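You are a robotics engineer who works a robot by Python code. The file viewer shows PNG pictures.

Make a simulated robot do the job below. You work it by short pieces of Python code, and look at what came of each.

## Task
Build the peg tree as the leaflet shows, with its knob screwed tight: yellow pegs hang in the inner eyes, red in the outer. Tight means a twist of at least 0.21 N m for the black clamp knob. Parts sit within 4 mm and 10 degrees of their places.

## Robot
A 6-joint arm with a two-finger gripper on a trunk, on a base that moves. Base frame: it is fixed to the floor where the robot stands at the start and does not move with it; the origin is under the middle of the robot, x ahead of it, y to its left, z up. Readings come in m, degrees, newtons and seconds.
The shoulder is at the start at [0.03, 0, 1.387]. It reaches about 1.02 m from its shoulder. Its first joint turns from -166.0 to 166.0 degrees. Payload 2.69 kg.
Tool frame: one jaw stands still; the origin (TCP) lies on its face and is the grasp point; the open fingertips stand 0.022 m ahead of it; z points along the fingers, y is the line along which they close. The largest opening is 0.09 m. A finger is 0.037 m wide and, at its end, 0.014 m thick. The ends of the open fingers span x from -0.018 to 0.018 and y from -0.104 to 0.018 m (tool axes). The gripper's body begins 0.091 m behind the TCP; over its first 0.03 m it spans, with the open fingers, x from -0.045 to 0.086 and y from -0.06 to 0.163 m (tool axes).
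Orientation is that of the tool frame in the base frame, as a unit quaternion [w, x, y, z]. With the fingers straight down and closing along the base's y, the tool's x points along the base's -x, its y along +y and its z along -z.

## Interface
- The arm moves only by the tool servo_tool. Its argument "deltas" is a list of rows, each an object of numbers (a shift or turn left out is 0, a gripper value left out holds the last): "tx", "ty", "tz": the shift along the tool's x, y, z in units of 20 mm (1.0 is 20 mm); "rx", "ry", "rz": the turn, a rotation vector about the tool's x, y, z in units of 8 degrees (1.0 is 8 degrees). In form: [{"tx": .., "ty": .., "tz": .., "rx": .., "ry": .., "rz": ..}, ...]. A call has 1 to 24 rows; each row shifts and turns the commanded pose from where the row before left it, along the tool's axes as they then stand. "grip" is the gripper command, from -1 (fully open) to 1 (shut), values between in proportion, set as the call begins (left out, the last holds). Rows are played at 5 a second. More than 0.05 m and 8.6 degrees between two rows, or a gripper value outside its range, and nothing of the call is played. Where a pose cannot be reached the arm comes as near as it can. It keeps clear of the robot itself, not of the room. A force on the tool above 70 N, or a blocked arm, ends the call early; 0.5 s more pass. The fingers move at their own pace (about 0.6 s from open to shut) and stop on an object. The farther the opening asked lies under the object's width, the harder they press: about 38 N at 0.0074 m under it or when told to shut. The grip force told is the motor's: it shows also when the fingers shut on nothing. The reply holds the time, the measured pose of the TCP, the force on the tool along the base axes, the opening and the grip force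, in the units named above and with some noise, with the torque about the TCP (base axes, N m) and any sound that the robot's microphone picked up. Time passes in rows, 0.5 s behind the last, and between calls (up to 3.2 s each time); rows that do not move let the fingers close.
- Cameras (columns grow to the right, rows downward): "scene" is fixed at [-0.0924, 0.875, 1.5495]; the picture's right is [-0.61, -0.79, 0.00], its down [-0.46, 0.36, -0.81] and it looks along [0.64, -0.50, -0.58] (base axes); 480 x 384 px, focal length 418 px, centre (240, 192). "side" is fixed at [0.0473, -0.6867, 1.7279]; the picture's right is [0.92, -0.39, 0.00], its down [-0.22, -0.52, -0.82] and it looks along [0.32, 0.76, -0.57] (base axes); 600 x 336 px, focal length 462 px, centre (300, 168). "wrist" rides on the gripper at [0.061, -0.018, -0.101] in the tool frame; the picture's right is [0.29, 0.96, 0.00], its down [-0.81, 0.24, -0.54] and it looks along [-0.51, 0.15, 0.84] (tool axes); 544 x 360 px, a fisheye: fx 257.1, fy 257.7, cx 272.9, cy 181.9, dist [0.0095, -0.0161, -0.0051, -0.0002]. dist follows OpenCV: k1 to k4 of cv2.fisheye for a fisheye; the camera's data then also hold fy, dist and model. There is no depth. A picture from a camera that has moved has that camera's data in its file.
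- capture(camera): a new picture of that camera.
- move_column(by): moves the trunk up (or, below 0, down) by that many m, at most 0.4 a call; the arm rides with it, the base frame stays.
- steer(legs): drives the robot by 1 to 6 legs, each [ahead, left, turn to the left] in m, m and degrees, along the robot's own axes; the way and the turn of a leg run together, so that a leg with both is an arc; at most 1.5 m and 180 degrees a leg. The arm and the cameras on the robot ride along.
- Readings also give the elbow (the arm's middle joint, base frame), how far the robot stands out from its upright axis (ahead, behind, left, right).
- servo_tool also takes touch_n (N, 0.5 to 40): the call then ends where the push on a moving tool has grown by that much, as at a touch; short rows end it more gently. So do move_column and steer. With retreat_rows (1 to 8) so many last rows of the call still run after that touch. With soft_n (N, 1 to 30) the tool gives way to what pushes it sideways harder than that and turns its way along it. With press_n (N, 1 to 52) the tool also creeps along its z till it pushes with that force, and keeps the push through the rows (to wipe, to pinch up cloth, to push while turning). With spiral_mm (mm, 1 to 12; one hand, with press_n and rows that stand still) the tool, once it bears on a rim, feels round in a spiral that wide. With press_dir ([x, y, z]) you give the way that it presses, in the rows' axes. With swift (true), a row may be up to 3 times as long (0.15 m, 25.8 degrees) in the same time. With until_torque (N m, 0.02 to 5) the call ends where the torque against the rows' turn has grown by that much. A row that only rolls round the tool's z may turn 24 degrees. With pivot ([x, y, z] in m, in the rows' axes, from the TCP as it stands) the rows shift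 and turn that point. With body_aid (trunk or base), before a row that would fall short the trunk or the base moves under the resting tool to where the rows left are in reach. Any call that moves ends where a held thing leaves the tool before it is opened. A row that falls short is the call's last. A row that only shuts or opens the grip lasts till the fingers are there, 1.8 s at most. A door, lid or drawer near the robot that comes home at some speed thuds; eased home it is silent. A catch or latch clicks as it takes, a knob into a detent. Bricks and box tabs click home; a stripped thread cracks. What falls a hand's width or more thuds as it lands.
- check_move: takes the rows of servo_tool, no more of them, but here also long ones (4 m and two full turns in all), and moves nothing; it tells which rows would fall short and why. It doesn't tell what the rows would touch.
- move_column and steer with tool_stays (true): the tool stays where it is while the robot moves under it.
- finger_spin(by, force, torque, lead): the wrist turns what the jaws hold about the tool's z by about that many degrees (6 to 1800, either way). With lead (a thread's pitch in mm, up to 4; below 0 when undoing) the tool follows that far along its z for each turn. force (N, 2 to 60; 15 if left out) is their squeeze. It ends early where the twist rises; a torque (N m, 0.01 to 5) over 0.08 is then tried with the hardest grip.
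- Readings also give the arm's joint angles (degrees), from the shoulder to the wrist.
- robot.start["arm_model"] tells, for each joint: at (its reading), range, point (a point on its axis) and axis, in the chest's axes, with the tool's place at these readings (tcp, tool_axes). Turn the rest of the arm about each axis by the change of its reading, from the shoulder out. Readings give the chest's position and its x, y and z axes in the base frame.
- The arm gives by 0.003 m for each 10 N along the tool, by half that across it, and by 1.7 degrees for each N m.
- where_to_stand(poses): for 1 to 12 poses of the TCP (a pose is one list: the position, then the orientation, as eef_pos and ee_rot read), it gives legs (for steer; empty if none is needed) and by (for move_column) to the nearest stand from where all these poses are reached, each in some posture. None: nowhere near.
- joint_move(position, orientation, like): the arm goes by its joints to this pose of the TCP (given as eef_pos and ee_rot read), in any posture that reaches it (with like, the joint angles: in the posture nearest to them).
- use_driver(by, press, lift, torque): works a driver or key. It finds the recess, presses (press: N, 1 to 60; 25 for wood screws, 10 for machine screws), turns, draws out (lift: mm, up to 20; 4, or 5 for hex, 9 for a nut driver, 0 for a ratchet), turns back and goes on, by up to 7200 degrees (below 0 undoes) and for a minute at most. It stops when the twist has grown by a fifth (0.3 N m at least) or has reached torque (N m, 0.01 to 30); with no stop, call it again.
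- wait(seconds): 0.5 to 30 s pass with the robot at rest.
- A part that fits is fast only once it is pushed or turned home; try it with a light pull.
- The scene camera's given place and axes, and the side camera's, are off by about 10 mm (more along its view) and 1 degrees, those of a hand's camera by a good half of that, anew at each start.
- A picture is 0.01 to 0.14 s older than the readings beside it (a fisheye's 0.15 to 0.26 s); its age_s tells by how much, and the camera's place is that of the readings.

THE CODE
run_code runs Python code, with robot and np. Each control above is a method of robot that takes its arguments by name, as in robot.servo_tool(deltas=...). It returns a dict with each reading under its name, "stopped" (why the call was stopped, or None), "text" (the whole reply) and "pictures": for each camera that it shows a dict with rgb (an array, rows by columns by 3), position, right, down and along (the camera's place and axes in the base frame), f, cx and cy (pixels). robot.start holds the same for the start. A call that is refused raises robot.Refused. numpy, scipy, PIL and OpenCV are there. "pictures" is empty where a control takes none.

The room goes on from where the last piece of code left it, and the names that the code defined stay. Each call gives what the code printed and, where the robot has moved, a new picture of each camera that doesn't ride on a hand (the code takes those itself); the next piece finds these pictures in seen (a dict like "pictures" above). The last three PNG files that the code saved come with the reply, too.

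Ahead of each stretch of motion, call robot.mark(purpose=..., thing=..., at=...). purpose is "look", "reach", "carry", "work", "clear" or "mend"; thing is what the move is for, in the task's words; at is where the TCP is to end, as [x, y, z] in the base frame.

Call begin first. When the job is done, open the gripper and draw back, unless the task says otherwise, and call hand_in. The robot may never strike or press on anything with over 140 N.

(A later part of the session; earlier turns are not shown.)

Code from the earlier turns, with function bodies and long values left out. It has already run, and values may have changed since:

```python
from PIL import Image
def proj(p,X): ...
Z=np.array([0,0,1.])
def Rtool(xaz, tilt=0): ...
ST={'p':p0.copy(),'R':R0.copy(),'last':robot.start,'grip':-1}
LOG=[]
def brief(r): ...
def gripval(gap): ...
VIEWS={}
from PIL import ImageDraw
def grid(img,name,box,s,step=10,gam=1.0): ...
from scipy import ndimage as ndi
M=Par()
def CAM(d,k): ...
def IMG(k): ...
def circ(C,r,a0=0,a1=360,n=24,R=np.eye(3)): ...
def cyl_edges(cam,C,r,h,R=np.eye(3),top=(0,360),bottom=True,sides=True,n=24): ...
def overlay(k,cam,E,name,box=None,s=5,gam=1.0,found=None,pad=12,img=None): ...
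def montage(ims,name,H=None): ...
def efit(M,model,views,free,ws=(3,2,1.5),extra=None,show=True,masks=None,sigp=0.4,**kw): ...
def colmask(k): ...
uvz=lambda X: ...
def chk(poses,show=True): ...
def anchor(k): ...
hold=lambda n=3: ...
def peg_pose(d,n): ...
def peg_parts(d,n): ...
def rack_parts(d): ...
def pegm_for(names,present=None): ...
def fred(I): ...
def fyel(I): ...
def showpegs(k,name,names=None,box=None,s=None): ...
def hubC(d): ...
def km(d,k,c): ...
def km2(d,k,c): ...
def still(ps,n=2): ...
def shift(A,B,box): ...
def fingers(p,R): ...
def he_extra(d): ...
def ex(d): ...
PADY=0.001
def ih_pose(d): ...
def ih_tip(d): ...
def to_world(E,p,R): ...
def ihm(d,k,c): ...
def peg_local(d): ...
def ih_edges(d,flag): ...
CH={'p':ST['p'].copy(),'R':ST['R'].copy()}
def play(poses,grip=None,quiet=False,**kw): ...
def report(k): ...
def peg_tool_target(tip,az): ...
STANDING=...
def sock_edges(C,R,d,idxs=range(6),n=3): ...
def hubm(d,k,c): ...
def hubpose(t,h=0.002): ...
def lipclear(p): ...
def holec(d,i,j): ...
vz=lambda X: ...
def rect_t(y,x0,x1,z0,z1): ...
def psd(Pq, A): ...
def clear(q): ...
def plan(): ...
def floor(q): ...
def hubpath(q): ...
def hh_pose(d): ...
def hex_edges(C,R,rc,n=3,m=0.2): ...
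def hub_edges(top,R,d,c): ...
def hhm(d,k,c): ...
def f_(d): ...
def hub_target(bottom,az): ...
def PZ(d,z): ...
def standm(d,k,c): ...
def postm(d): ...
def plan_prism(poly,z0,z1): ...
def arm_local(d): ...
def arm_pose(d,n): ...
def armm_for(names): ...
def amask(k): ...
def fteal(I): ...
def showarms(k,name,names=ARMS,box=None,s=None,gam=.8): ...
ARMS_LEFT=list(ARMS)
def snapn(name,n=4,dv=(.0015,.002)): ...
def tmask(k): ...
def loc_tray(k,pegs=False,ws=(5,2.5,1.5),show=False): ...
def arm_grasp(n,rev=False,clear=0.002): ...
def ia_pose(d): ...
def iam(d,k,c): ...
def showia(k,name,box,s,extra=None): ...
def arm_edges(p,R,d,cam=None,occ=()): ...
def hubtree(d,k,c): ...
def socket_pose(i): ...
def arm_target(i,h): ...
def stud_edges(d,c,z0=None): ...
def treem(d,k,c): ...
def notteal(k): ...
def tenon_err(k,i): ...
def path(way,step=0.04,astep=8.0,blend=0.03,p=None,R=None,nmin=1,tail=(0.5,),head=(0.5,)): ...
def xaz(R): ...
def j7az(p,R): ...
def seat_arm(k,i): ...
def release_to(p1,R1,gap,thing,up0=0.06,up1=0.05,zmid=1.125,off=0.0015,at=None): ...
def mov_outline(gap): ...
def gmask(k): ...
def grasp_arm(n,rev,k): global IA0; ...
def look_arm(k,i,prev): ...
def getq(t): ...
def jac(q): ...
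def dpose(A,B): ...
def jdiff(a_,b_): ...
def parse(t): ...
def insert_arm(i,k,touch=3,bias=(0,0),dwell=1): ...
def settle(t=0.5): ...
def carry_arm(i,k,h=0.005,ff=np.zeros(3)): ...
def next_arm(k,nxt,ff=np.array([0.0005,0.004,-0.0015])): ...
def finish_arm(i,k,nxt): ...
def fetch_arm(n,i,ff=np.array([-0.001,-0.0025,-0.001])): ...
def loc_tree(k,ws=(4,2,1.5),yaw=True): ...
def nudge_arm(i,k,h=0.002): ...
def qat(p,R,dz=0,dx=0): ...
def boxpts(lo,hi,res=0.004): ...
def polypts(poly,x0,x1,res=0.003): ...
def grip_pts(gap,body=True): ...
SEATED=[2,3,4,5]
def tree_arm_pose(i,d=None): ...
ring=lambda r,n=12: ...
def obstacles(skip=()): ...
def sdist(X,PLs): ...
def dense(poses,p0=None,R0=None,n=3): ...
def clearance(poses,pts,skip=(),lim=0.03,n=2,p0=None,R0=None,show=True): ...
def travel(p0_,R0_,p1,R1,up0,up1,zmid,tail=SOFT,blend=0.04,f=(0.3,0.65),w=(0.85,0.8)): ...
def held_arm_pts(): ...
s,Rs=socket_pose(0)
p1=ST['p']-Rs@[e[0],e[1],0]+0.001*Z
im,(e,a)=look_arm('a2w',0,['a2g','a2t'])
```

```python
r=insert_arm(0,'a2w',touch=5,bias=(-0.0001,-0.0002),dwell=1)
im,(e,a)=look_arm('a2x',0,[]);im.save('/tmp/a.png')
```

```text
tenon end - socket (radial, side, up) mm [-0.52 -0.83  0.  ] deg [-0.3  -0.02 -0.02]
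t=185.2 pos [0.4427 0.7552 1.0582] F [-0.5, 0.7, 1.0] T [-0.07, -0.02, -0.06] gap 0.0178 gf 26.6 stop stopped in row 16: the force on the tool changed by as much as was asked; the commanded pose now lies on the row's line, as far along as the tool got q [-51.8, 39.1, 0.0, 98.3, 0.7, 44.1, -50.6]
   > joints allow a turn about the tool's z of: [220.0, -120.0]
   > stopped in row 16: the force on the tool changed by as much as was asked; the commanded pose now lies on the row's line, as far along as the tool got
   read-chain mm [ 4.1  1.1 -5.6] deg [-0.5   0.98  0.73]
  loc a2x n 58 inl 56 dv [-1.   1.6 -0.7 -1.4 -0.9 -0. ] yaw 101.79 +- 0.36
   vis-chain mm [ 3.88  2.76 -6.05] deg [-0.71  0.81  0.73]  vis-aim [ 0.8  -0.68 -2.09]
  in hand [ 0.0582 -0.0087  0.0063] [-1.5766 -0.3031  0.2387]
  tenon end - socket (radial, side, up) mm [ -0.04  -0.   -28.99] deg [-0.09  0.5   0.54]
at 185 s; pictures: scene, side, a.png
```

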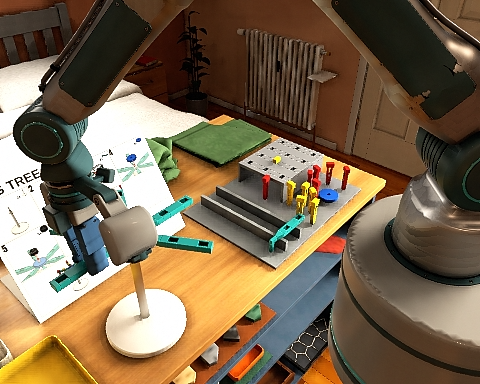

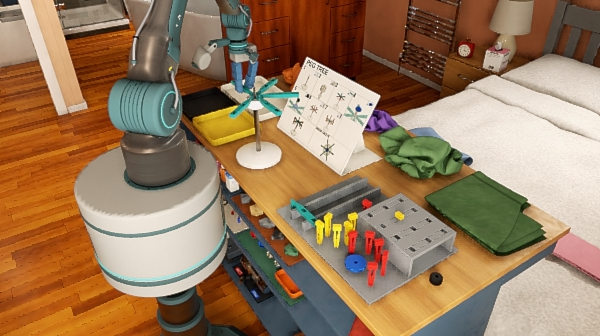

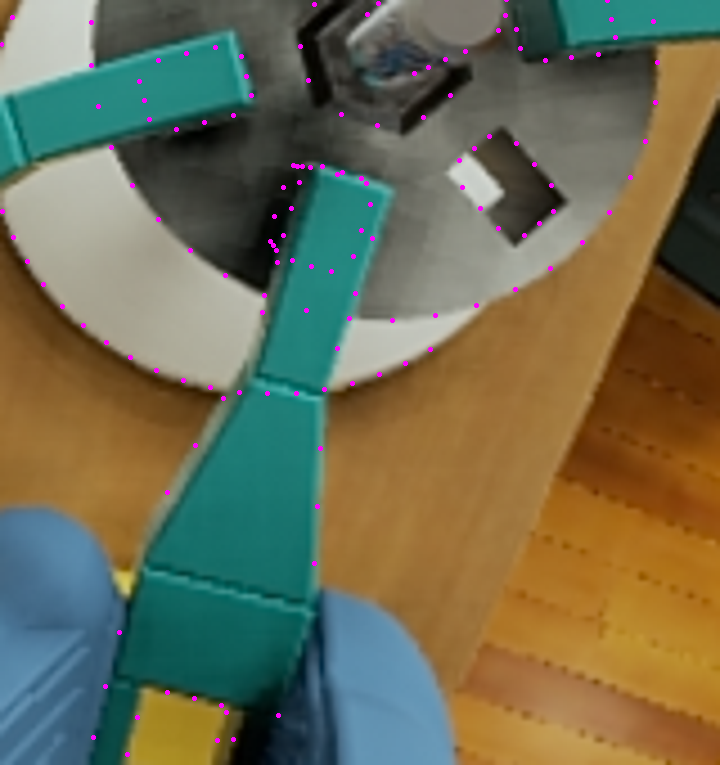

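```python
SEATED.append(0);anchor('a2x')
def release_plan(p1,R1,up0=0.06,up1=0.05,zmid=1.125,off=0.0015,**kw):
    pt,Rt=ST['p'].copy(),ST['R'].copy();o_=pt+off*Rt[:,1]+0.0005*Z
    return hold(1)+[(o_,Rt),(o_+0.008*Z,Rt)],travel(o_+0.008*Z,Rt,p1,R1,up0-0.008,up1,zmid,**kw)
pg,Rg=arm_grasp('a1');p1=pg+(0.04+0.13)*Z
a_,b_=release_plan(p1,Rg,up1=0.025,zmid=1.135,tail=(0.5,));print(len(a_+b_))
res=clearance(b_,grip_pts(0.027),p0=a_[-1][0],R0=a_[-1][1],lim=0.05)
if chk(a_+b_) and min(v[0] for k,v in res.items() if k!='tarm0')>0.012:
    robot.mark(purpose='clear',thing='arm in the hub',at=[float(x) for x in ST['p']+0.06*Z]);play(a_+b_[:2],grip=gripval(0.027),quiet=True)
    robot.mark(purpose='reach',thing='last arm',at=[float(x) for x in pg]);r=play(b_[2:])
    r=robot.move_column(by=-0.13);ST['last']=r;LOG.append(r['text']);ST['p']=ST['p']-0.13*Z;CH['p']=CH['p']-0.13*Z;brief(r);settle()
    snapn('a1p',4,(.003,.003));loc_tray('a1p',pegs=True,ws=(7,4,2.5,1.5));showarms('a1p','/tmp/b.png',ARMS_LEFT,box=(60,0,480,360),s=2.4)
```

```text
28
  clear: tarm0 2.4@0, stud 13.3@3, tarm5 21.4@0, hub 30.9@0, tarm4 39.4@2, tarm3 39.6@2, tarm2 41.2@3
every row is in reach
t=192.6 pos [0.4798 0.2795 1.0268] F [0.4, -0.6, 0.1] T [-0.01, -0.02, -0.02] gap 0.0273 gf 0.0 stop None q [4.7, 26.3, 0.0, 133.3, 1.0, 20.7, 73.8]
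   > joints allow a turn about the tool's z of: [100.0, -240.0]
   read-chain mm [ 9.2 -0.2 -2.9] deg [-0.27  1.34  0.91]
t=194.7 pos [0.4791 0.2797 0.898 ] F [0.2, -0.1, 0.2] T [0.03, 0.04, 0.01] gap 0.0273 gf 0.0 stop None q [4.6, 26.1, 0.0, 133.4, 1.1, 20.8, 73.8]
  loc a1p n 260 inl 231 dv [-0.   1.3 -0.7 -1.6  1.2  0.1]
   vis-chain mm [ 7.59  1.68 -3.49] deg [-0.45  1.33  0.91]  vis-aim [-1.9  -1.13 -2.82]
/tmp/b.png box (60, 0, 480, 360) s 2.4
at 195 s; pictures: scene, side, b.png
```

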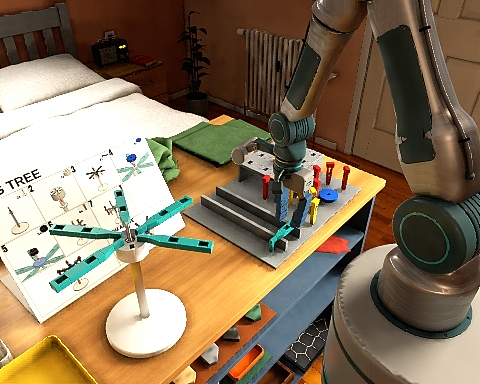

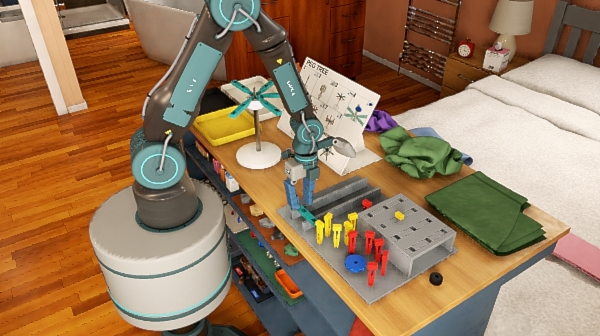

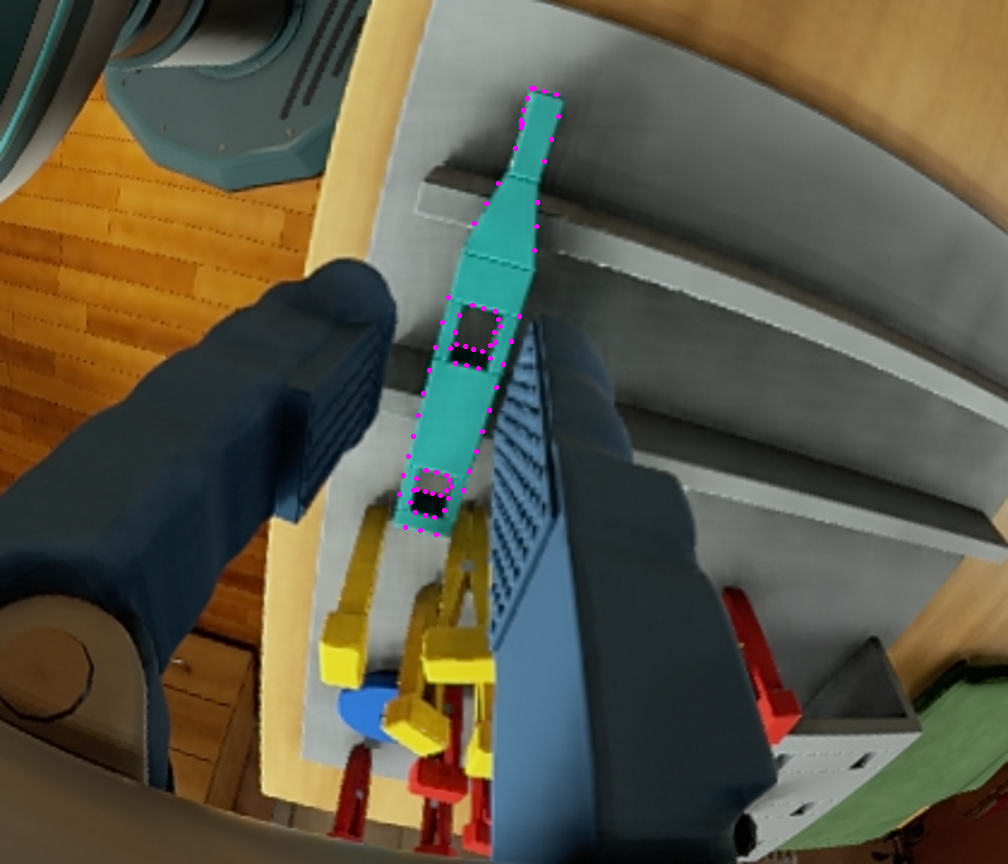

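```python
pg,Rg=arm_grasp('a1');p1,R1=arm_target(1,0.006)
ps=travel(pg,Rg,p1,R1,0.065,0.055,1.145);print(len(ps),j7az(pg,Rg),j7az(p1,R1))
res=clearance(ps,np.vstack([grip_pts(0.018),held_arm_pts()]),skip=['a1'],p0=pg,R0=Rg,lim=0.05)
if all(v[0]>0.01 or v[1]>len(ps)-5 for v in res.values()): e=fetch_arm('a1',1,ff=np.array([-0.0005,0.0005,-0.001]))
```

```text
35 100.70360610356471 341.5560841895674
  clear: hub 6.0@34, stud 6.6@31, tarm0 7.2@33, tarm2 7.2@33, y2 18.4@0, tarm5 18.7@32, tarm3 18.7@32, y1 20.1@0, tarm4 28.9@31, y3 43.0@0
t=198.7 pos [0.4809 0.281  0.8587] F [-0.1, -0.8, 0.7] T [0.0, 0.0, -0.01] gap 0.0181 gf 38.2 stop None q [4.3, 31.7, 0.0, 133.5, 1.0, 14.3, 74.5]
   > mean force: [-0.06, 0.1, 0.11]
   > joints allow a turn about the tool's z of: [100.0, -250.0]
   read-chain mm [ 8.  -0.  -3.9] deg [-0.23  0.7   0.67]
  loc a1g n 125 inl 112 dv [ 0.7  0.1 -0.8  0.4  1.   2.1]
   vis-chain mm [ 7.22  0.36 -3.81] deg [-0.29  1.02  0.66]  vis-aim [ 0.51 -1.06 -0.27]
  before closing [ 0.0591 -0.0106  0.0058] [-0.3346 -0.0992  0.2506]
  in hand [ 0.0571 -0.0085  0.0065] [-2.2112 -0.0126 -0.1043] [0.2311 0.1335 0.0572]
t=207.9 pos [0.3892 0.6955 1.0953] F [-0.7, 0.3, -0.3] T [-0.01, -0.01, 0.01] gap 0.0181 gf 37.9 stop None q [-53.1, 17.0, 0.0, 105.6, -0.7, 59.4, -108.1]
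   > joints allow a turn about the tool's z of: [280.0, -60.0]
   read-chain mm [ 3.6 -1.7 -3.9] deg [-0.38  1.16  0.69]
  loc a1t n 57 inl 44 dv [ 0.7  0.2 -0.5 -0.2 -1.   0. ] yaw 102.08 +- 0.48
   vis-chain mm [ 2.7   1.62 -4.84] deg [-0.23  1.18  0.59]  vis-aim [-3.95  1.08 -0.49]
  in hand [ 0.0573 -0.0085  0.0064] [-2.2319 -0.0722 -0.0092]
  tenon end - socket (radial, side, up) mm [3.41 0.47 6.45] deg [-0.03 -0.23 -0.26]
at 208 s; pictures: scene, side, a.png
```

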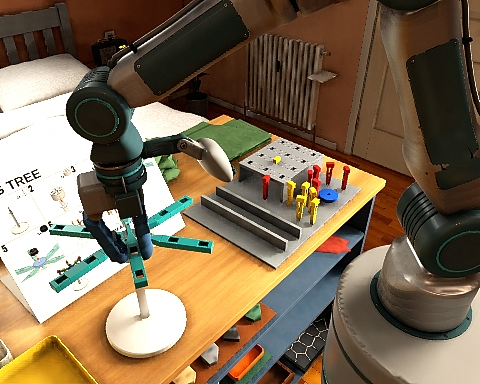

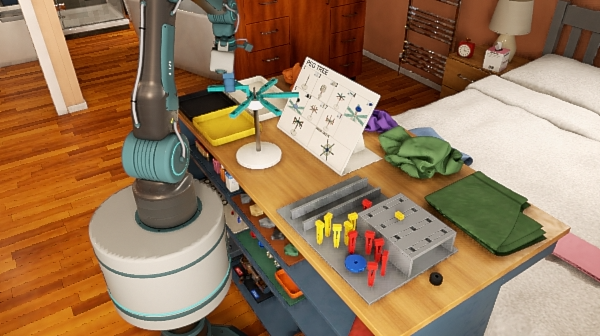

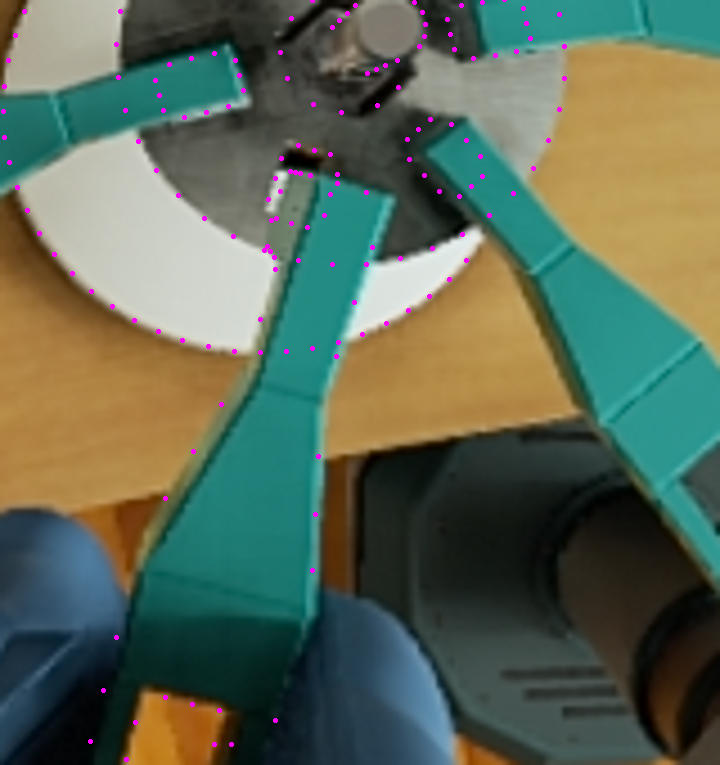

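```python
e,a=tenon_err('a1t',1);anchor('a1t');s,Rs=socket_pose(1)
p1=ST['p']-Rs@[e[0]*0.85,e[1],e[2]-0.002]
r=play(still(path([(p1,ST['R'].copy())],step=0.002,nmin=2),3),quiet=True)
im,(e,a)=look_arm('a1t2',1,['a1g','a1t']);im.save('/tmp/c.png')
if np.abs(e[:2]).max()<0.0012 and e[2]>0:
    r=insert_arm(1,'a1t2',touch=5,bias=tuple(e[:2]*0.3),dwell=0)
    im,(e,a)=look_arm('a1u',1,[]);im.save('/tmp/a.png')
```

```text
tenon end - socket (radial, side, up) mm [3.41 0.47 6.45] deg [-0.03 -0.23 -0.26]
  loc a1t2 n 63 inl 55 dv [-1.   1.7  1.1 -0.1 -0.7  0. ] yaw 101.94 +- 0.44
   vis-chain mm [ 3.48  1.82 -3.21] deg [-0.28  1.19  0.69]  vis-aim [0.87 0.19 1.69]
  in hand [ 0.0577 -0.0085  0.0064] [-2.1703 -0.2432  0.0116]
  tenon end - socket (radial, side, up) mm [-0.45 -0.42  3.72] deg [ 0.08 -0.39 -0.01]
  tenon end - socket (radial, side, up) mm [-0.45 -0.42  3.72] deg [ 0.08 -0.39 -0.01]
t=211.7 pos [0.3942 0.6954 1.085 ] F [-1.0, 0.5, -0.9] T [0.01, 0.05, 0.0] gap 0.0181 gf 38.1 stop stopped in row 7: the force on the tool changed by as much as was asked; the commanded pose now lies on the row's line, as far along as the tool got q [-52.6, 17.8, 0.0, 106.0, -0.6, 58.3, -108.7]
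   > joints allow a turn about the tool's z of: [280.0, -60.0]
   > stopped in row 7: the force on the tool changed by as much as was asked; the commanded pose now lies on the row's line, as far along as the tool got
   read-chain mm [ 4.8 -0.8 -3.5] deg [-0.38  1.16  0.69]
  loc a1u n 63 inl 50 dv [ 0.4  1.8  0.   0.1 -0.6  0. ] yaw 102.27 +- 0.43
   vis-chain mm [ 2.74  2.13 -2.4 ] deg [-0.38  1.14  0.68]  vis-aim [-0.62  0.33  0.82]
  in hand [ 0.0578 -0.0084  0.0063] [-1.8989 -0.2273  0.0163]
  tenon end - socket (radial, side, up) mm [-0.51 -0.01 -1.83] deg [ 0.36 -0.54 -0.35]
at 212 s; pictures: scene, side, c.png, a.png
```

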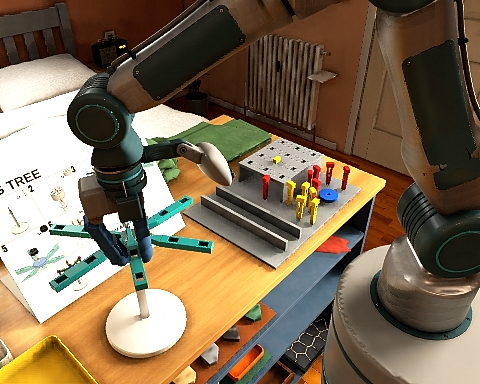

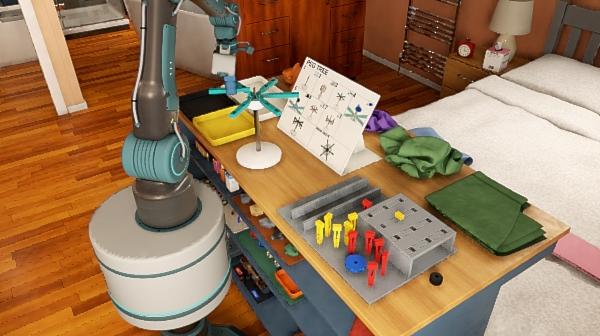

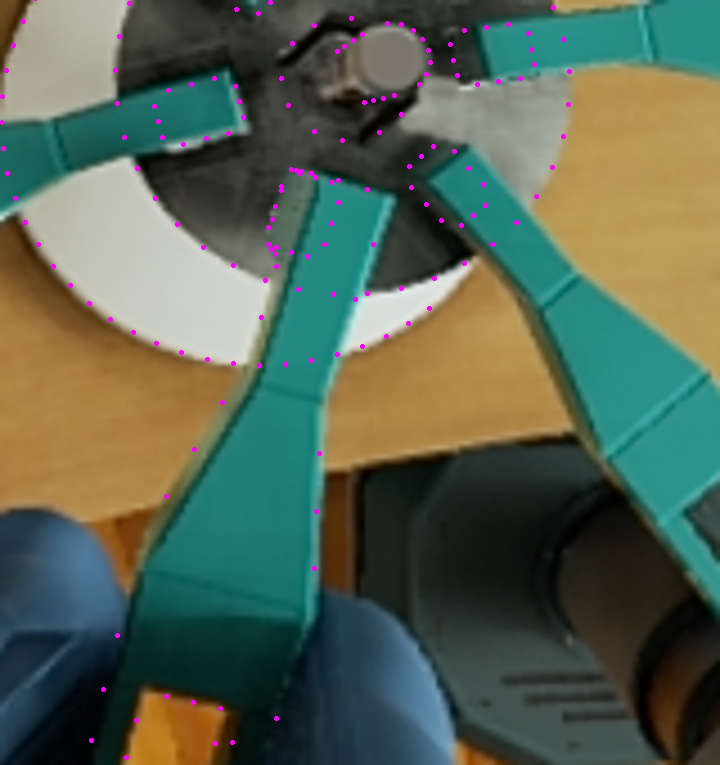

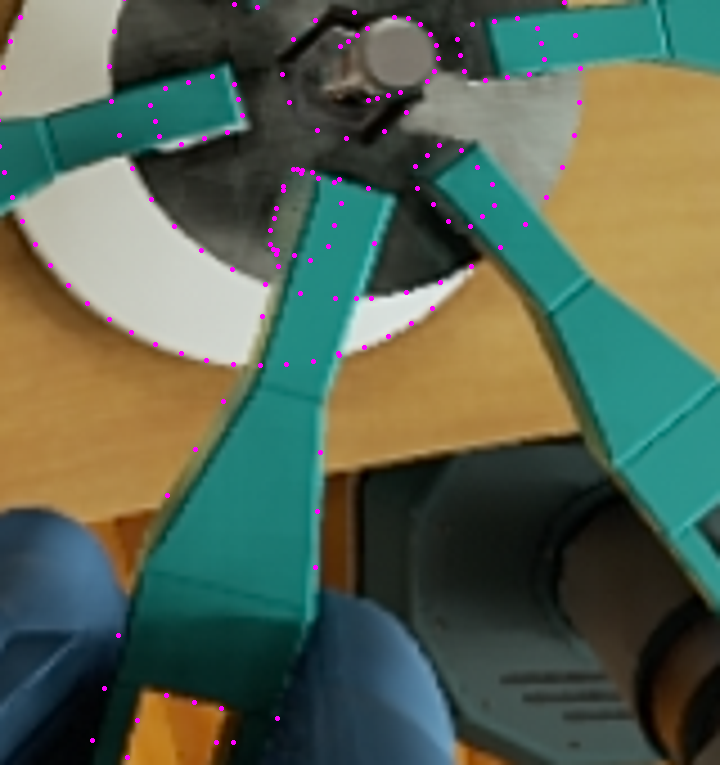

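```python
e,a=tenon_err('a1u',1);anchor('a1u');s,Rs=socket_pose(1);pt,Rt=ST['p'].copy(),ST['R'].copy()
base=pt-Rs@[e[0]-0.0002,e[1],e[2]]
hs=[e[2]+0.0003,e[2],-0.003,-0.0042,-0.0055,-0.008,-0.0115,-0.015,-0.0185,-0.022,-0.0245,-0.026,-0.0275,-0.029,-0.0305]
r=play([(base+h*Z,Rt) for h in hs],touch_n=5)
im,(e,a)=look_arm('a1v',1,[]);im.save('/tmp/a.png')
```

```text
tenon end - socket (radial, side, up) mm [-0.51 -0.01 -1.83] deg [ 0.36 -0.54 -0.35]
t=215.3 pos [0.3934 0.6953 1.0595] F [-0.7, 1.0, 1.6] T [0.01, -0.07, 0.05] gap 0.0181 gf 37.8 stop stopped in row 15: the force on the tool changed by as much as was asked; the commanded pose now lies on the row's line, as far along as the tool got q [-52.7, 19.5, 0.0, 108.0, -0.8, 54.6, -108.5]
   > joints allow a turn about the tool's z of: [280.0, -60.0]
   > stopped in row 15: the force on the tool changed by as much as was asked; the commanded pose now lies on the row's line, as far along as the tool got
   read-chain mm [ 4.3 -0.9 -3.5] deg [-0.38  1.16  0.69]
  loc a1v n 46 inl 33 dv [-1.5  1.4  0.1 -1.1  0.  -0. ] yaw 104.15 +- 0.72
   vis-chain mm [ 2.59  1.96 -2.69] deg [-0.31  1.14  0.61]  vis-aim [ 0.36  0.01 -0.3 ]
  in hand [ 0.0578 -0.0081  0.0063] [-2.1911 -0.1595 -0.1083]
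  tenon end - socket (radial, side, up) mm [ -0.35  -0.27 -27.37] deg [ 0.07 -0.25 -2.41]
at 215 s; pictures: scene, side, a.png
```

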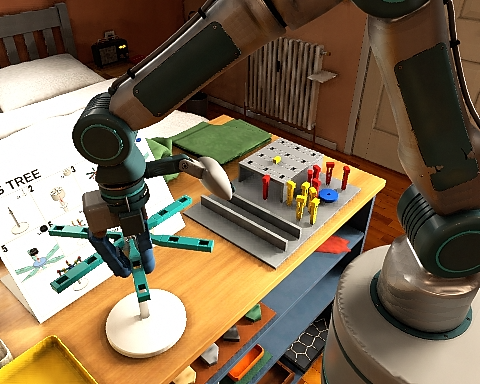

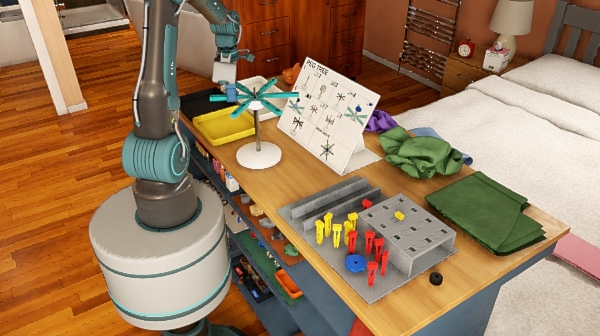

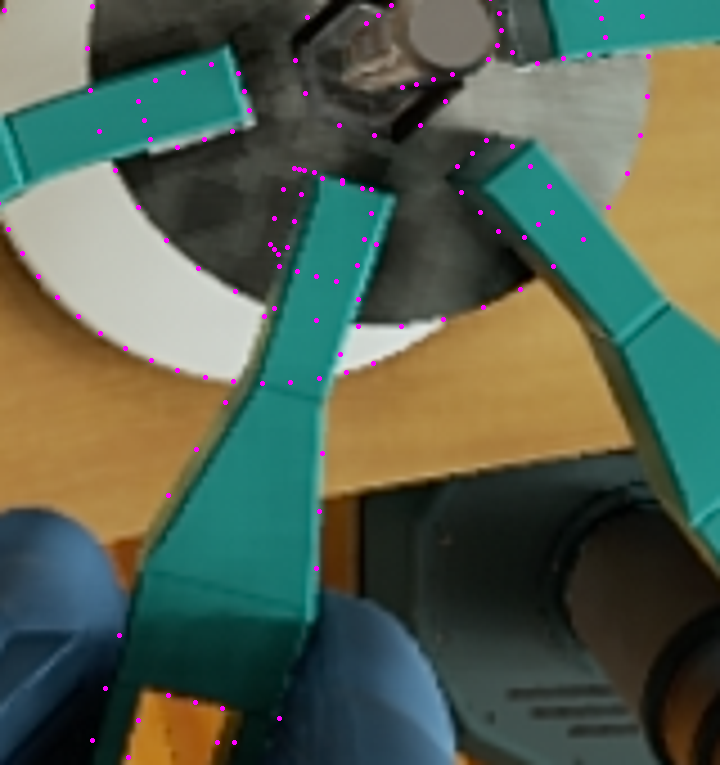

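```python
SEATED.append(1)
w0=np.array([0.525,0.051,0.828]);ims=[];ks=[]
for k in list(VIEWS)+['S','D']:
    if k not in('S','D') and 'dv_'+k not in M.v: continue
    c=CAM(M.v,k);uv=proj(c,w0);I=IMG(k)
    if (w0-c['position'])@c['along']<=0 or not(10<uv[0]<I.shape[1]-10 and 10<uv[1]<I.shape[0]-10): continue
    d_=np.linalg.norm(w0-c['position']);hw=int(0.05/d_*c['f'])
    box=(int(uv[0]-hw),int(uv[1]-hw),int(uv[0]+hw),int(uv[1]+hw))
    J=np.asarray(I,float)[max(box[1],0):box[3],max(box[0],0):box[2]];nb=((J[...,2]>1.8*J[...,0]+20)&(J[...,2]>1.4*J[...,1])).mean()
    print(k,np.round(uv),'d %.2f'%d_,'blue %.2f'%nb)
    if nb>0.04:
        im=grid(I,'/tmp/t.png',box,300/(2*hw),gam=0.8);ImageDraw.Draw(im).text((3,3),k,fill=(255,255,0));ims.append(im);ks.append(k)
n=len(ims);m=Image.new('RGB',(300*4,300*((n+3)//4)))
for j,im in enumerate(ims): m.paste(im,(300*(j%4),300*(j//4)))
m.save('/tmp/t.png')
```

```text
start [357. 134.] d 0.49 blue 0.26
s1 [380.  81.] d 0.47 blue 0.27
s2 [416. 100.] d 0.36 blue 0.25
k1 [171.  20.] d 0.33 blue 0.11
k2 [134.  40.] d 0.28 blue 0.08
k2b [134.  39.] d 0.28 blue 0.08
k3 [121.  42.] d 0.31 blue 0.05
k4 [88. 65.] d 0.27 blue 0.02
k5 [ 23. 100.] d 0.22 blue 0.00
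k6 [53. 65.] d 0.28 blue 0.08
k7 [52. 57.] d 0.27 blue 0.08
p5 [420. 127.] d 0.33 blue 0.17
p6 [414. 126.] d 0.32 blue 0.17
p7 [431. 138.] d 0.29 blue 0.13
p8 [443. 148.] d 0.27 blue 0.10
h1 [406.  93.] d 0.35 blue 0.09
h2 [437. 105.] d 0.30 blue 0.10
h3 [448. 113.] d 0.27 blue 0.07
h4 [449. 114.] d 0.27 blue 0.07
h5 [459.  26.] d 0.31 blue 0.15
g1 [274.  15.] d 0.79 blue 0.02
a5p [ 83. 258.] d 0.39 blue 0.00
a5g [ 72. 280.] d 0.38 blue 0.00
a5t [159. 283.] d 0.72 blue 0.03
a5t2 [158. 282.] d 0.72 blue 0.02
a5t3 [158. 283.] d 0.72 blue 0.02
a5u [158. 284.] d 0.72 blue 0.02
a5v [158. 284.] d 0.72 blue 0.02
a5w [158. 283.] d 0.72 blue 0.02
a5x [156. 292.] d 0.70 blue 0.02
a4p0 [110. 273.] d 0.37 blue 0.00
a4p1 [110. 274.] d 0.37 blue 0.00
a4p2 [110. 274.] d 0.37 blue 0.00
a4g [102. 292.] d 0.35 blue 0.00
a3p [144. 281.] d 0.35 blue 0.04
a3g [137. 304.] d 0.34 blue 0.03
a2p [182. 288.] d 0.35 blue 0.00
a2g [177. 316.] d 0.33 blue 0.00
a1p [222. 300.] d 0.35 blue 0.08
a1g [219. 325.] d 0.33 blue 0.06
S [328. 193.] d 1.26 blue 0.20
D [356. 262.] d 1.26 blue 0.24
at 215 s; pictures: t.png
```

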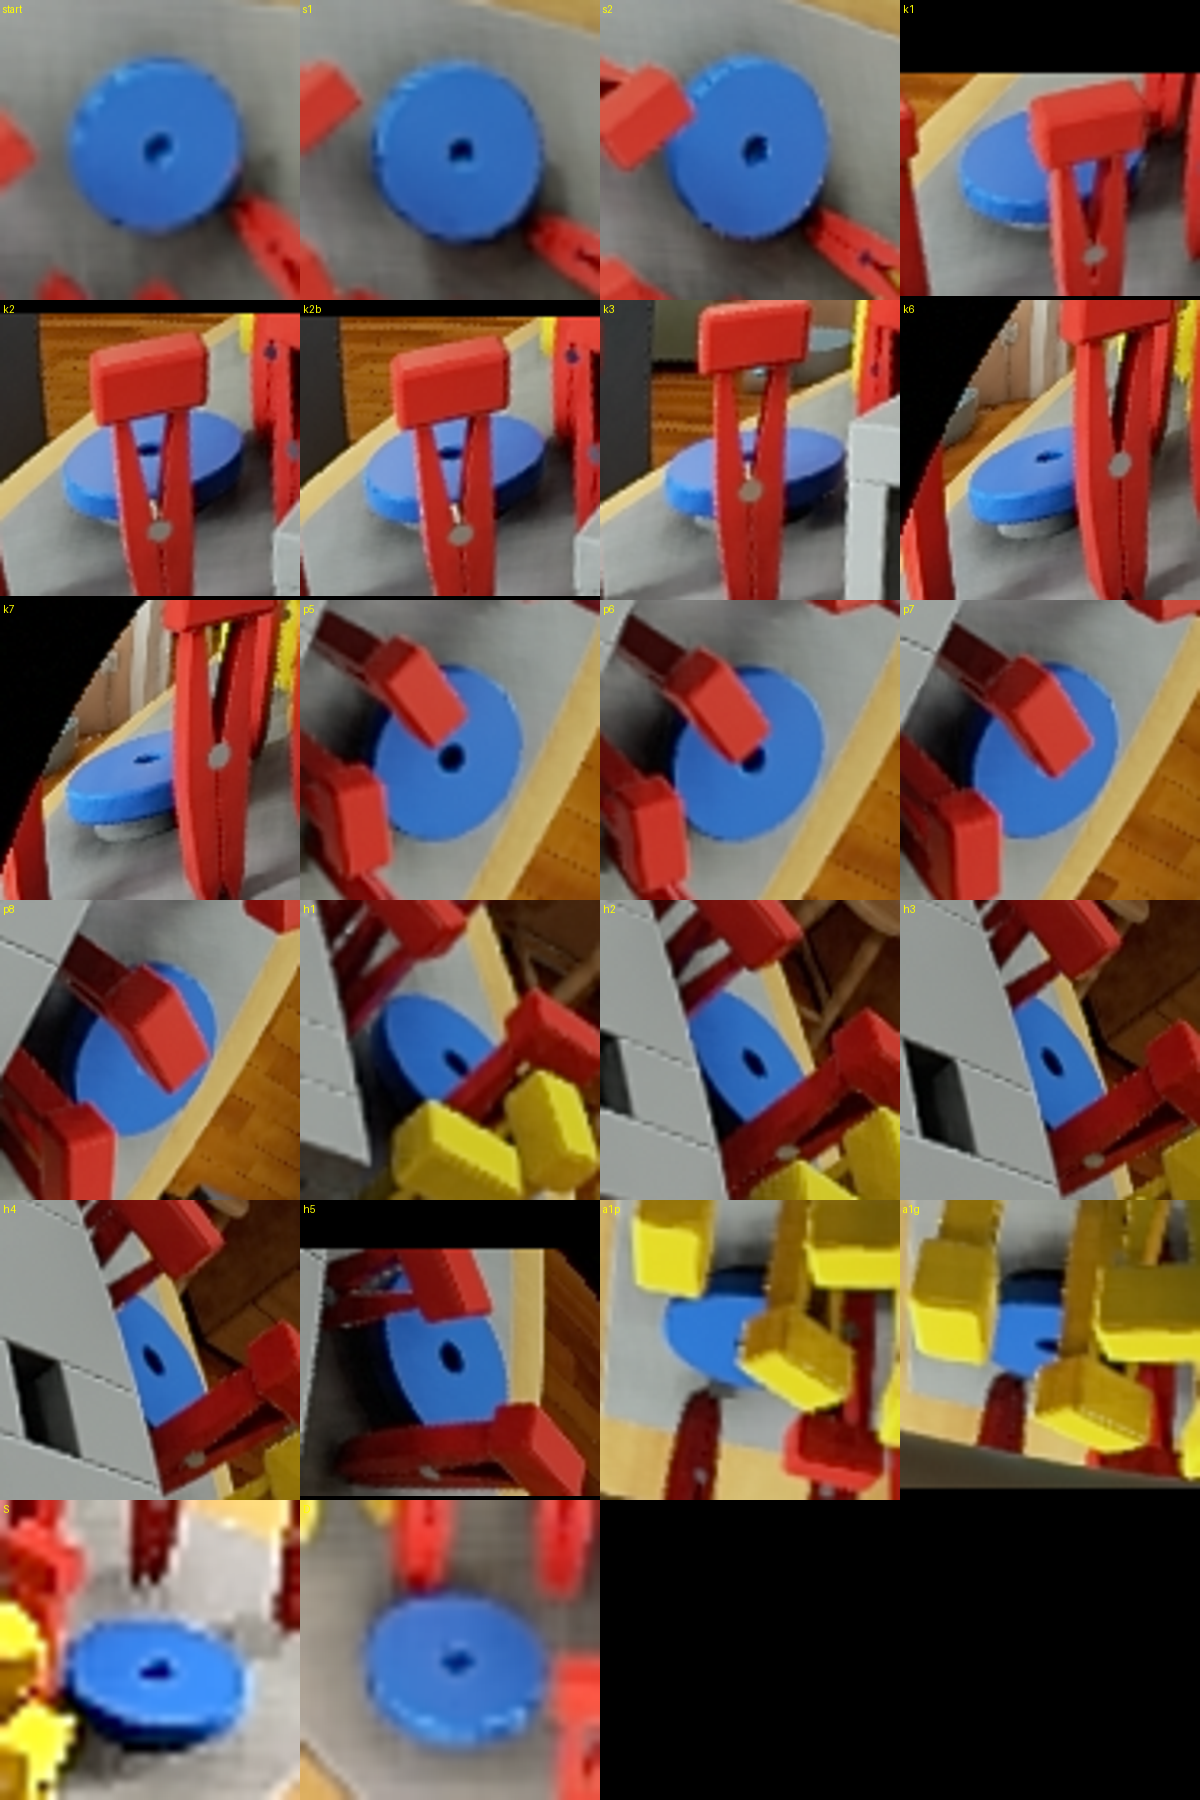

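```python
M.add('wa',[0.525,0.051,0.826],[.01,.01,.01]);M.add('wd',[0.028,0.008,0.0045],[.005,.004,.002])
def washer_edges(c,C,R,d,hole=True):
    r,t,rh=d['wd'];E=[cyl_edges(c,C-t*R[:,2],r,t,R,top=(95,265),n=24)]
    if hole: E.append(circ(C,rh,n=10,R=R))
    return np.vstack(E)
def wam(d,k,c): return washer_edges(c,d['wa'],np.eye(3),d)
def nory(k):
    c=colmask(k);return gmask(k)&~ndi.binary_dilation(c['red']|c['yel'],iterations=2)
ks=['start','s1','s2','k1','k2b','k3','k6','k7','p5','p6','p7','p8','h1','h2','h5','a1p']
F=efit(M,wam,ks,['wa','wd'],ws=(4,3,2,1.5),masks=nory,thr=6)
print(uvz(M.v['wa']))
ims=[]
for k in ['s2','k2b','k7','p5','h5','h2']:
    c=CAM(M.v,k);uv=proj(c,M.v['wa']);hw=int(0.042/np.linalg.norm(M.v['wa']-c['position'])*c['f']);box=(int(uv[0]-hw),int(uv[1]-hw),int(uv[0]+hw),int(uv[1]+hw))
    ims.append(overlay(k,c,wam(M.v,k,c),None,box=box,s=400/(2*hw),gam=0.8))
m=Image.new('RGB',(1200,800))
for j,im in enumerate(ims): m.paste(im,(400*(j%3),400*(j//3)))
m.save('/tmp/t.png')
```

```text
rms 1.060739747104599
   wa [0.5233 0.0527 0.8262] +- [0.0001 0.0001 0.0001]
   wd [0.0287 0.0075 0.0045] +- [0.0001 0.0001 0.0001]
  used {'start': (54, 54), 's1': (54, 54), 's2': (51, 54), 'k1': (22, 54), 'k2b': (28, 54), 'k3': (28, 54), 'k6': (33, 54), 'k7': (24, 54), 'p5': (39, 54), 'p6': (35, 54), 'p7': (29, 54), 'p8': (26, 54), 'h1': (22, 54), 'h2': (26, 54), 'h5': (19, 54), 'a1p': (27, 54)}
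[-0.0901  0.1076  0.0179]
at 215 s; pictures: t.png
```

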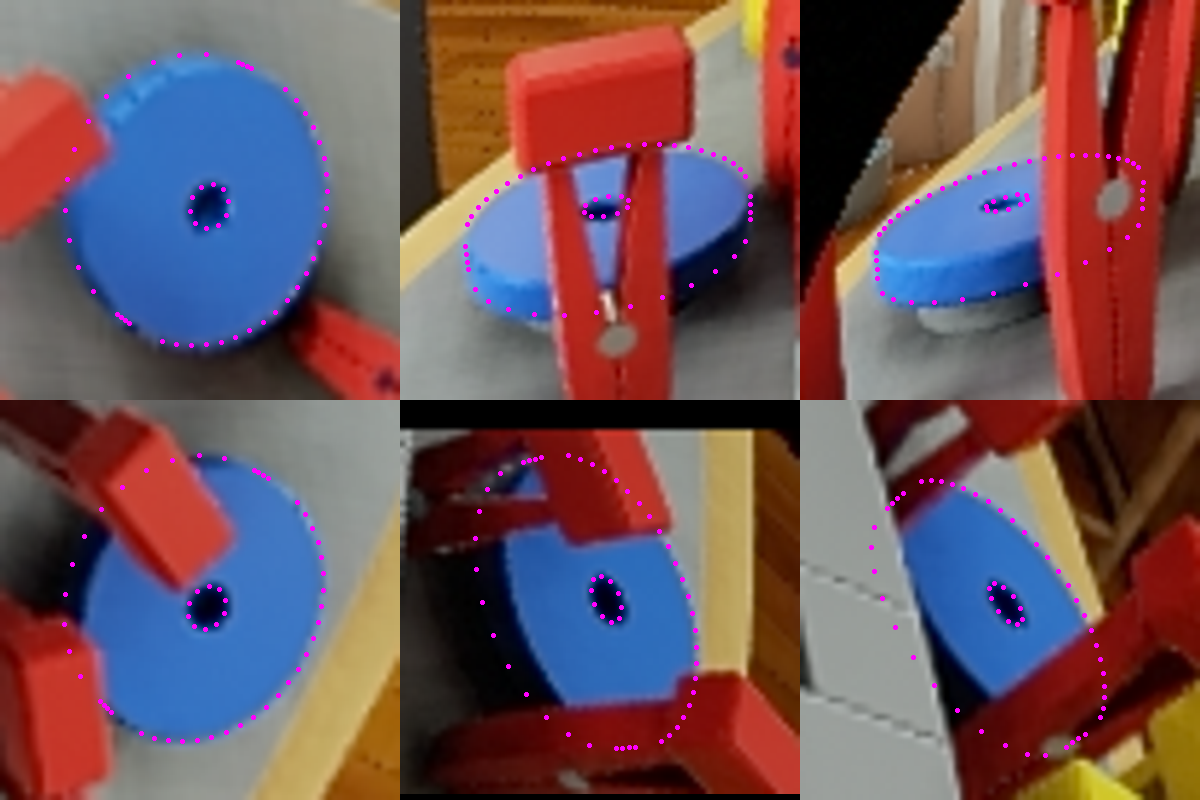

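```python
print([k for k in M.v if not k.startswith('dv_')])
wa=M.v['wa']
def washer_grasp(az,clear=0.002,ztop=0.0085):
    R=Rtool(az);return M.v['wa']-R@[0,PADY-clear-M.v['wd'][0],ztop],R
GP=np.vstack([grip_pts(0.064),grip_pts(0.0575,False)]);O=obstacles()
for az in range(0,360,10):
    pg,Rg=washer_grasp(az);res={}
    for h in (0,0.015,0.03,0.045,0.06,0.075):
        X=GP@Rg.T+pg+h*Z
        for k in ('r1','r2','r3','r4','r5','y3','y4','rack'): res[k]=min(res.get(k,1),sdist(X,O[k]).min())
    s_=sorted(res.items(),key=lambda x:x[1])[:3]
    print(az,'j7az',round(j7az(pg,Rg)),[(k,round(v*1000,1)) for k,v in s_])
ims=[grid(IMG(k),'/tmp/t.png',(120,40,400,300),2.2,gam=0.7) for k in ('g1','g3')];montage(ims,'/tmp/t.png')
print([(k,VIEWS[k]['gap']) for k in VIEWS if k.startswith('g')])
```

```text
['he', 'rk', 'zt', 'zm', 'L', 'pitch', 'hole', 'th', 'mat', 'mt', 'cS', 'cD', 'knob', 'kd', 'pg', 'ps', 'r1', 'r2', 'r3', 'r4', 'r5', 'y4', 'y3', 'y1', 'y2', 'y5', 'r6', 'y6', 'hub', 'hd', 'kr', 'kin', 'ih', 'hubyaw', 'sock', 'h0', 'hh', 'hex', 'post', 'foot', 'collar', 'stud', 'hz', 'pyaw', 'phex', 'aw', 'ax', 'ten', 'eye', 'az', 'a1', 'a2', 'a3', 'a4', 'a5', 'a6', 'ia', 'hubz', 'footc', 'wa', 'wd']
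0 j7az 0 [('r5', np.float64(-6.3)), ('r1', np.float64(7.1)), ('y4', np.float64(14.0))]
10 j7az 10 [('r5', np.float64(-5.7)), ('r1', np.float64(5.8)), ('y4', np.float64(12.0))]
20 j7az 20 [('r5', np.float64(-2.0)), ('r1', np.float64(8.0)), ('r2', np.float64(14.6))]
30 j7az 30 [('r5', np.float64(2.9)), ('r2', np.float64(13.4)), ('r1', np.float64(13.6))]
40 j7az 40 [('r5', np.float64(6.8)), ('r3', np.float64(10.2)), ('r2', np.float64(13.8))]
50 j7az 50 [('r3', np.float64(4.4)), ('r5', np.float64(10.2)), ('r2', np.float64(15.9))]
60 j7az 60 [('r3', np.float64(-1.4)), ('r5', np.float64(13.3)), ('r2', np.float64(14.1))]
70 j7az 70 [('r3', np.float64(-2.6)), ('r2', np.float64(13.4)), ('r4', np.float64(15.5))]
80 j7az 80 [('r3', np.float64(-1.0)), ('r4', np.float64(8.8)), ('r2', np.float64(14.3))]
90 j7az 90 [('r3', np.float64(-1.7)), ('r4', np.float64(3.4)), ('r2', np.float64(17.8))]
100 j7az 100 [('r3', np.float64(-3.8)), ('r4', np.float64(-0.5)), ('r5', np.float64(17.1))]
110 j7az 110 [('r4', np.float64(-0.2)), ('r3', np.float64(0.2)), ('r5', np.float64(10.5))]
120 j7az 120 [('r4', np.float64(0.8)), ('r5', np.float64(4.6)), ('r3', np.float64(5.3))]
130 j7az 130 [('r5', np.float64(-1.0)), ('r4', np.float64(0.5)), ('r3', np.float64(11.0))]
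140 j7az 140 [('r5', np.float64(-6.2)), ('r4', np.float64(-1.4)), ('r3', np.float64(16.2))]
150 j7az 150 [('r5', np.float64(-6.3)), ('r4', np.float64(3.7)), ('r1', np.float64(10.4))]
160 j7az 160 [('r5', np.float64(-6.3)), ('r1', np.float64(3.7)), ('r4', np.float64(10.3))]
170 j7az 170 [('r5', np.float64(-6.3)), ('r1', np.float64(5.4)), ('r4', np.float64(14.5))]
180 j7az 180 [('r5', np.float64(-6.0)), ('r1', np.float64(4.9)), ('y4', np.float64(16.7))]
190 j7az 190 [('r5', np.float64(-6.2)), ('r1', np.float64(4.4)), ('y4', np.float64(14.9))]
200 j7az 200 [('r5', np.float64(-0.8)), ('r1', np.float64(5.3)), ('r2', np.float64(12.0))]
210 j7az 210 [('r5', np.float64(3.8)), ('r2', np.float64(10.5)), ('r1', np.float64(11.1))]
220 j7az 220 [('r5', np.float64(8.3)), ('r3', np.float64(9.6)), ('r2', np.float64(10.8))]
230 j7az 230 [('r3', np.float64(4.3)), ('r2', np.float64(12.9)), ('r5', np.float64(14.3))]
240 j7az 240 [('r3', np.float64(-1.9)), ('r2', np.float64(10.9)), ('r5', np.float64(19.9))]
250 j7az 250 [('r3', np.float64(-5.5)), ('r2', np.float64(10.1)), ('r4', np.float64(14.3))]
260 j7az 260 [('r3', np.float64(-3.9)), ('r4', np.float64(7.1)), ('r2', np.float64(11.1))]
270 j7az 270 [('r3', np.float64(-4.4)), ('r4', np.float64(1.3)), ('r2', np.float64(16.9))]
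280 j7az 280 [('r3', np.float64(-5.8)), ('r4', np.float64(-2.9)), ('r5', np.float64(17.0))]
290 j7az 290 [('r4', np.float64(-2.9)), ('r3', np.float64(-1.3)), ('r5', np.float64(10.5))]
300 j7az 300 [('r4', np.float64(-2.2)), ('r5', np.float64(4.6)), ('r3', np.float64(4.6))]
310 j7az 310 [('r4', np.float64(-2.3)), ('r5', np.float64(-0.9)), ('r3', np.float64(10.0))]
320 j7az 320 [('r5', np.float64(-6.5)), ('r4', np.float64(-4.4)), ('r3', np.float64(15.3))]
330 j7az -30 [('r5', np.float64(-6.5)), ('r4', np.float64(2.8)), ('r1', np.float64(10.4))]
340 j7az -20 [('r5', np.float64(-6.4)), ('r1', np.float64(6.3)), ('r4', np.float64(8.7))]
350 j7az -10 [('r5', np.float64(-6.0)), ('r1', np.float64(7.4)), ('r4', np.float64(13.4))]
[('g1', 0.0558), ('g2', 0.0558), ('g3', 0.0558), ('g4', 0.0558), ('g5', 0.0558), ('g6', 0.0686)]
at 215 s; pictures: t.png
```

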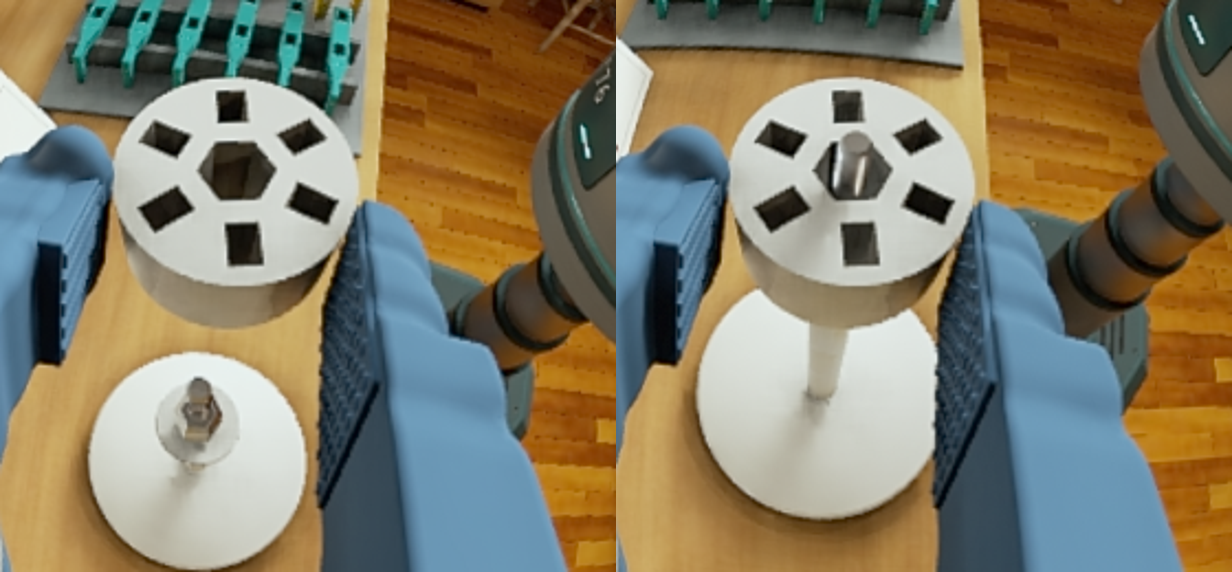

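```python
print(M.v['hh'])
def grip_pts(gap,body=True):
    fx=np.array([(0.001,-0.09),(0.001,0.022),(0.011,0.022),(0.016,0.008),(0.016,-0.032),(0.0225,-0.033),(0.0225,-0.09)])
    P_=[polypts(fx,-0.0175,0.0175),polypts(mov_outline(gap),-0.0175,0.025)]
    if body: P_.append(boxpts((-0.045,-0.06,-0.125),(0.086,0.163,-0.091),0.015))
    return np.vstack(P_)
GP=np.vstack([grip_pts(0.063),grip_pts(0.054,False)])
for az in range(214,232,3):
    pg,Rg=washer_grasp(az,0.0025,0.0095);res={}
    for h in (0,0.015,0.03,0.045,0.06,0.075):
        X=GP@Rg.T+pg+h*Z
        for k in ('r1','r2','r3','r4','r5'): res[k]=min(res.get(k,1),sdist(X,O[k]).min())
    print(az,{k:round(float(v)*1000,1) for k,v in res.items()})
anchor('a1v');pg,Rg=washer_grasp(222,0.0025,0.0095);p1=pg+0.09*Z
a_,b_=release_plan(p1,Rg,up1=0.04,zmid=1.135);b_=still(b_,1);print(len(a_+b_))
res=clearance(b_[:3],grip_pts(0.027),p0=a_[-1][0],R0=a_[-1][1],lim=0.05)
res=clearance(b_[3:],grip_pts(0.063),p0=b_[2][0],R0=b_[2][1],lim=0.05)
ok=chk(a_+b_) and min(v[0] for k,v in res.items())>0.008
if ok:
    robot.mark(purpose='clear',thing='arm in the hub',at=[float(x) for x in ST['p']+0.06*Z]);play(a_+b_[:3],grip=gripval(0.027),quiet=True)
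    robot.mark(purpose='reach',thing='blue washer',at=[float(x) for x in pg]);r=play(b_[3:],grip=gripval(0.063));settle()
    snapn('wp',4,(.002,.003));loc_tray('wp',pegs=True,ws=(7,4,2.5,1.5))
    c=CAM(M.v,'wp');E=pegm_for(STANDING)(M.v,'wp',c);E=E[E[:,6]>0,:6];overlay('wp',c,np.vstack([E,wam(M.v,'wp',c)]),'/tmp/a.png',box=(60,0,500,360),s=2.4,gam=0.8)
```

```text
[ 0.0164 -0.0283  0.0195 -0.0017  0.0026  0.0156]
214 {'r1': 8.8, 'r2': 11.9, 'r3': 12.4, 'r4': 36.7, 'r5': 5.5}
217 {'r1': 10.7, 'r2': 12.1, 'r3': 11.0, 'r4': 36.0, 'r5': 6.8}
220 {'r1': 12.8, 'r2': 12.4, 'r3': 9.5, 'r4': 35.4, 'r5': 8.6}
223 {'r1': 15.0, 'r2': 12.8, 'r3': 8.1, 'r4': 34.8, 'r5': 10.5}
226 {'r1': 17.3, 'r2': 13.4, 'r3': 6.4, 'r4': 34.2, 'r5': 12.3}
229 {'r1': 19.8, 'r2': 14.2, 'r3': 4.8, 'r4': 32.7, 'r5': 14.1}
25
  clear: tarm1 4.3@0, tarm0 13.6@0, stud 20.1@2, hub 25.8@0, tarm2 29.5@1, tarm5 38.6@2, tarm3 38.6@2, tarm4 42.6@2
  clear: r3 15.1@17, r5 15.2@17, r1 15.9@17, r2 17.4@17, stud 20.3@0, y4 31.2@16, y3 34.9@16, r4 37.3@17, rack 47.3@15, tarm2 48.3@0, tarm3 48.3@0, tarm5 48.3@0, tarm0 48.3@0, tarm1 48.3@0, tarm4 48.3@0
every row is in reach
t=222.3 pos [0.5077 0.0747 0.9239] F [-0.3, 0.0, 0.4] T [0.02, -0.01, 0.0] gap 0.0629 gf 0.0 stop None q [30.1, 29.8, 0.0, 118.0, 0.5, 31.9, -72.4]
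   > joints allow a turn about the tool's z of: [240.0, -100.0]
   read-chain mm [11.1  1.9 -3.2] deg [-0.09  0.86  0.81]
  loc wp n 268 inl 223 dv [-0.9 -0.9 -1.6  0.1 -0.8 -1.6]
   vis-chain mm [10.34  1.34 -3.85] deg [-0.09  0.85  0.66]  vis-aim [ 3.79 -1.05 -2.39]
/tmp/a.png box (60, 0, 500, 360) s 2.4
at 223 s; pictures: scene, side, a.png
```

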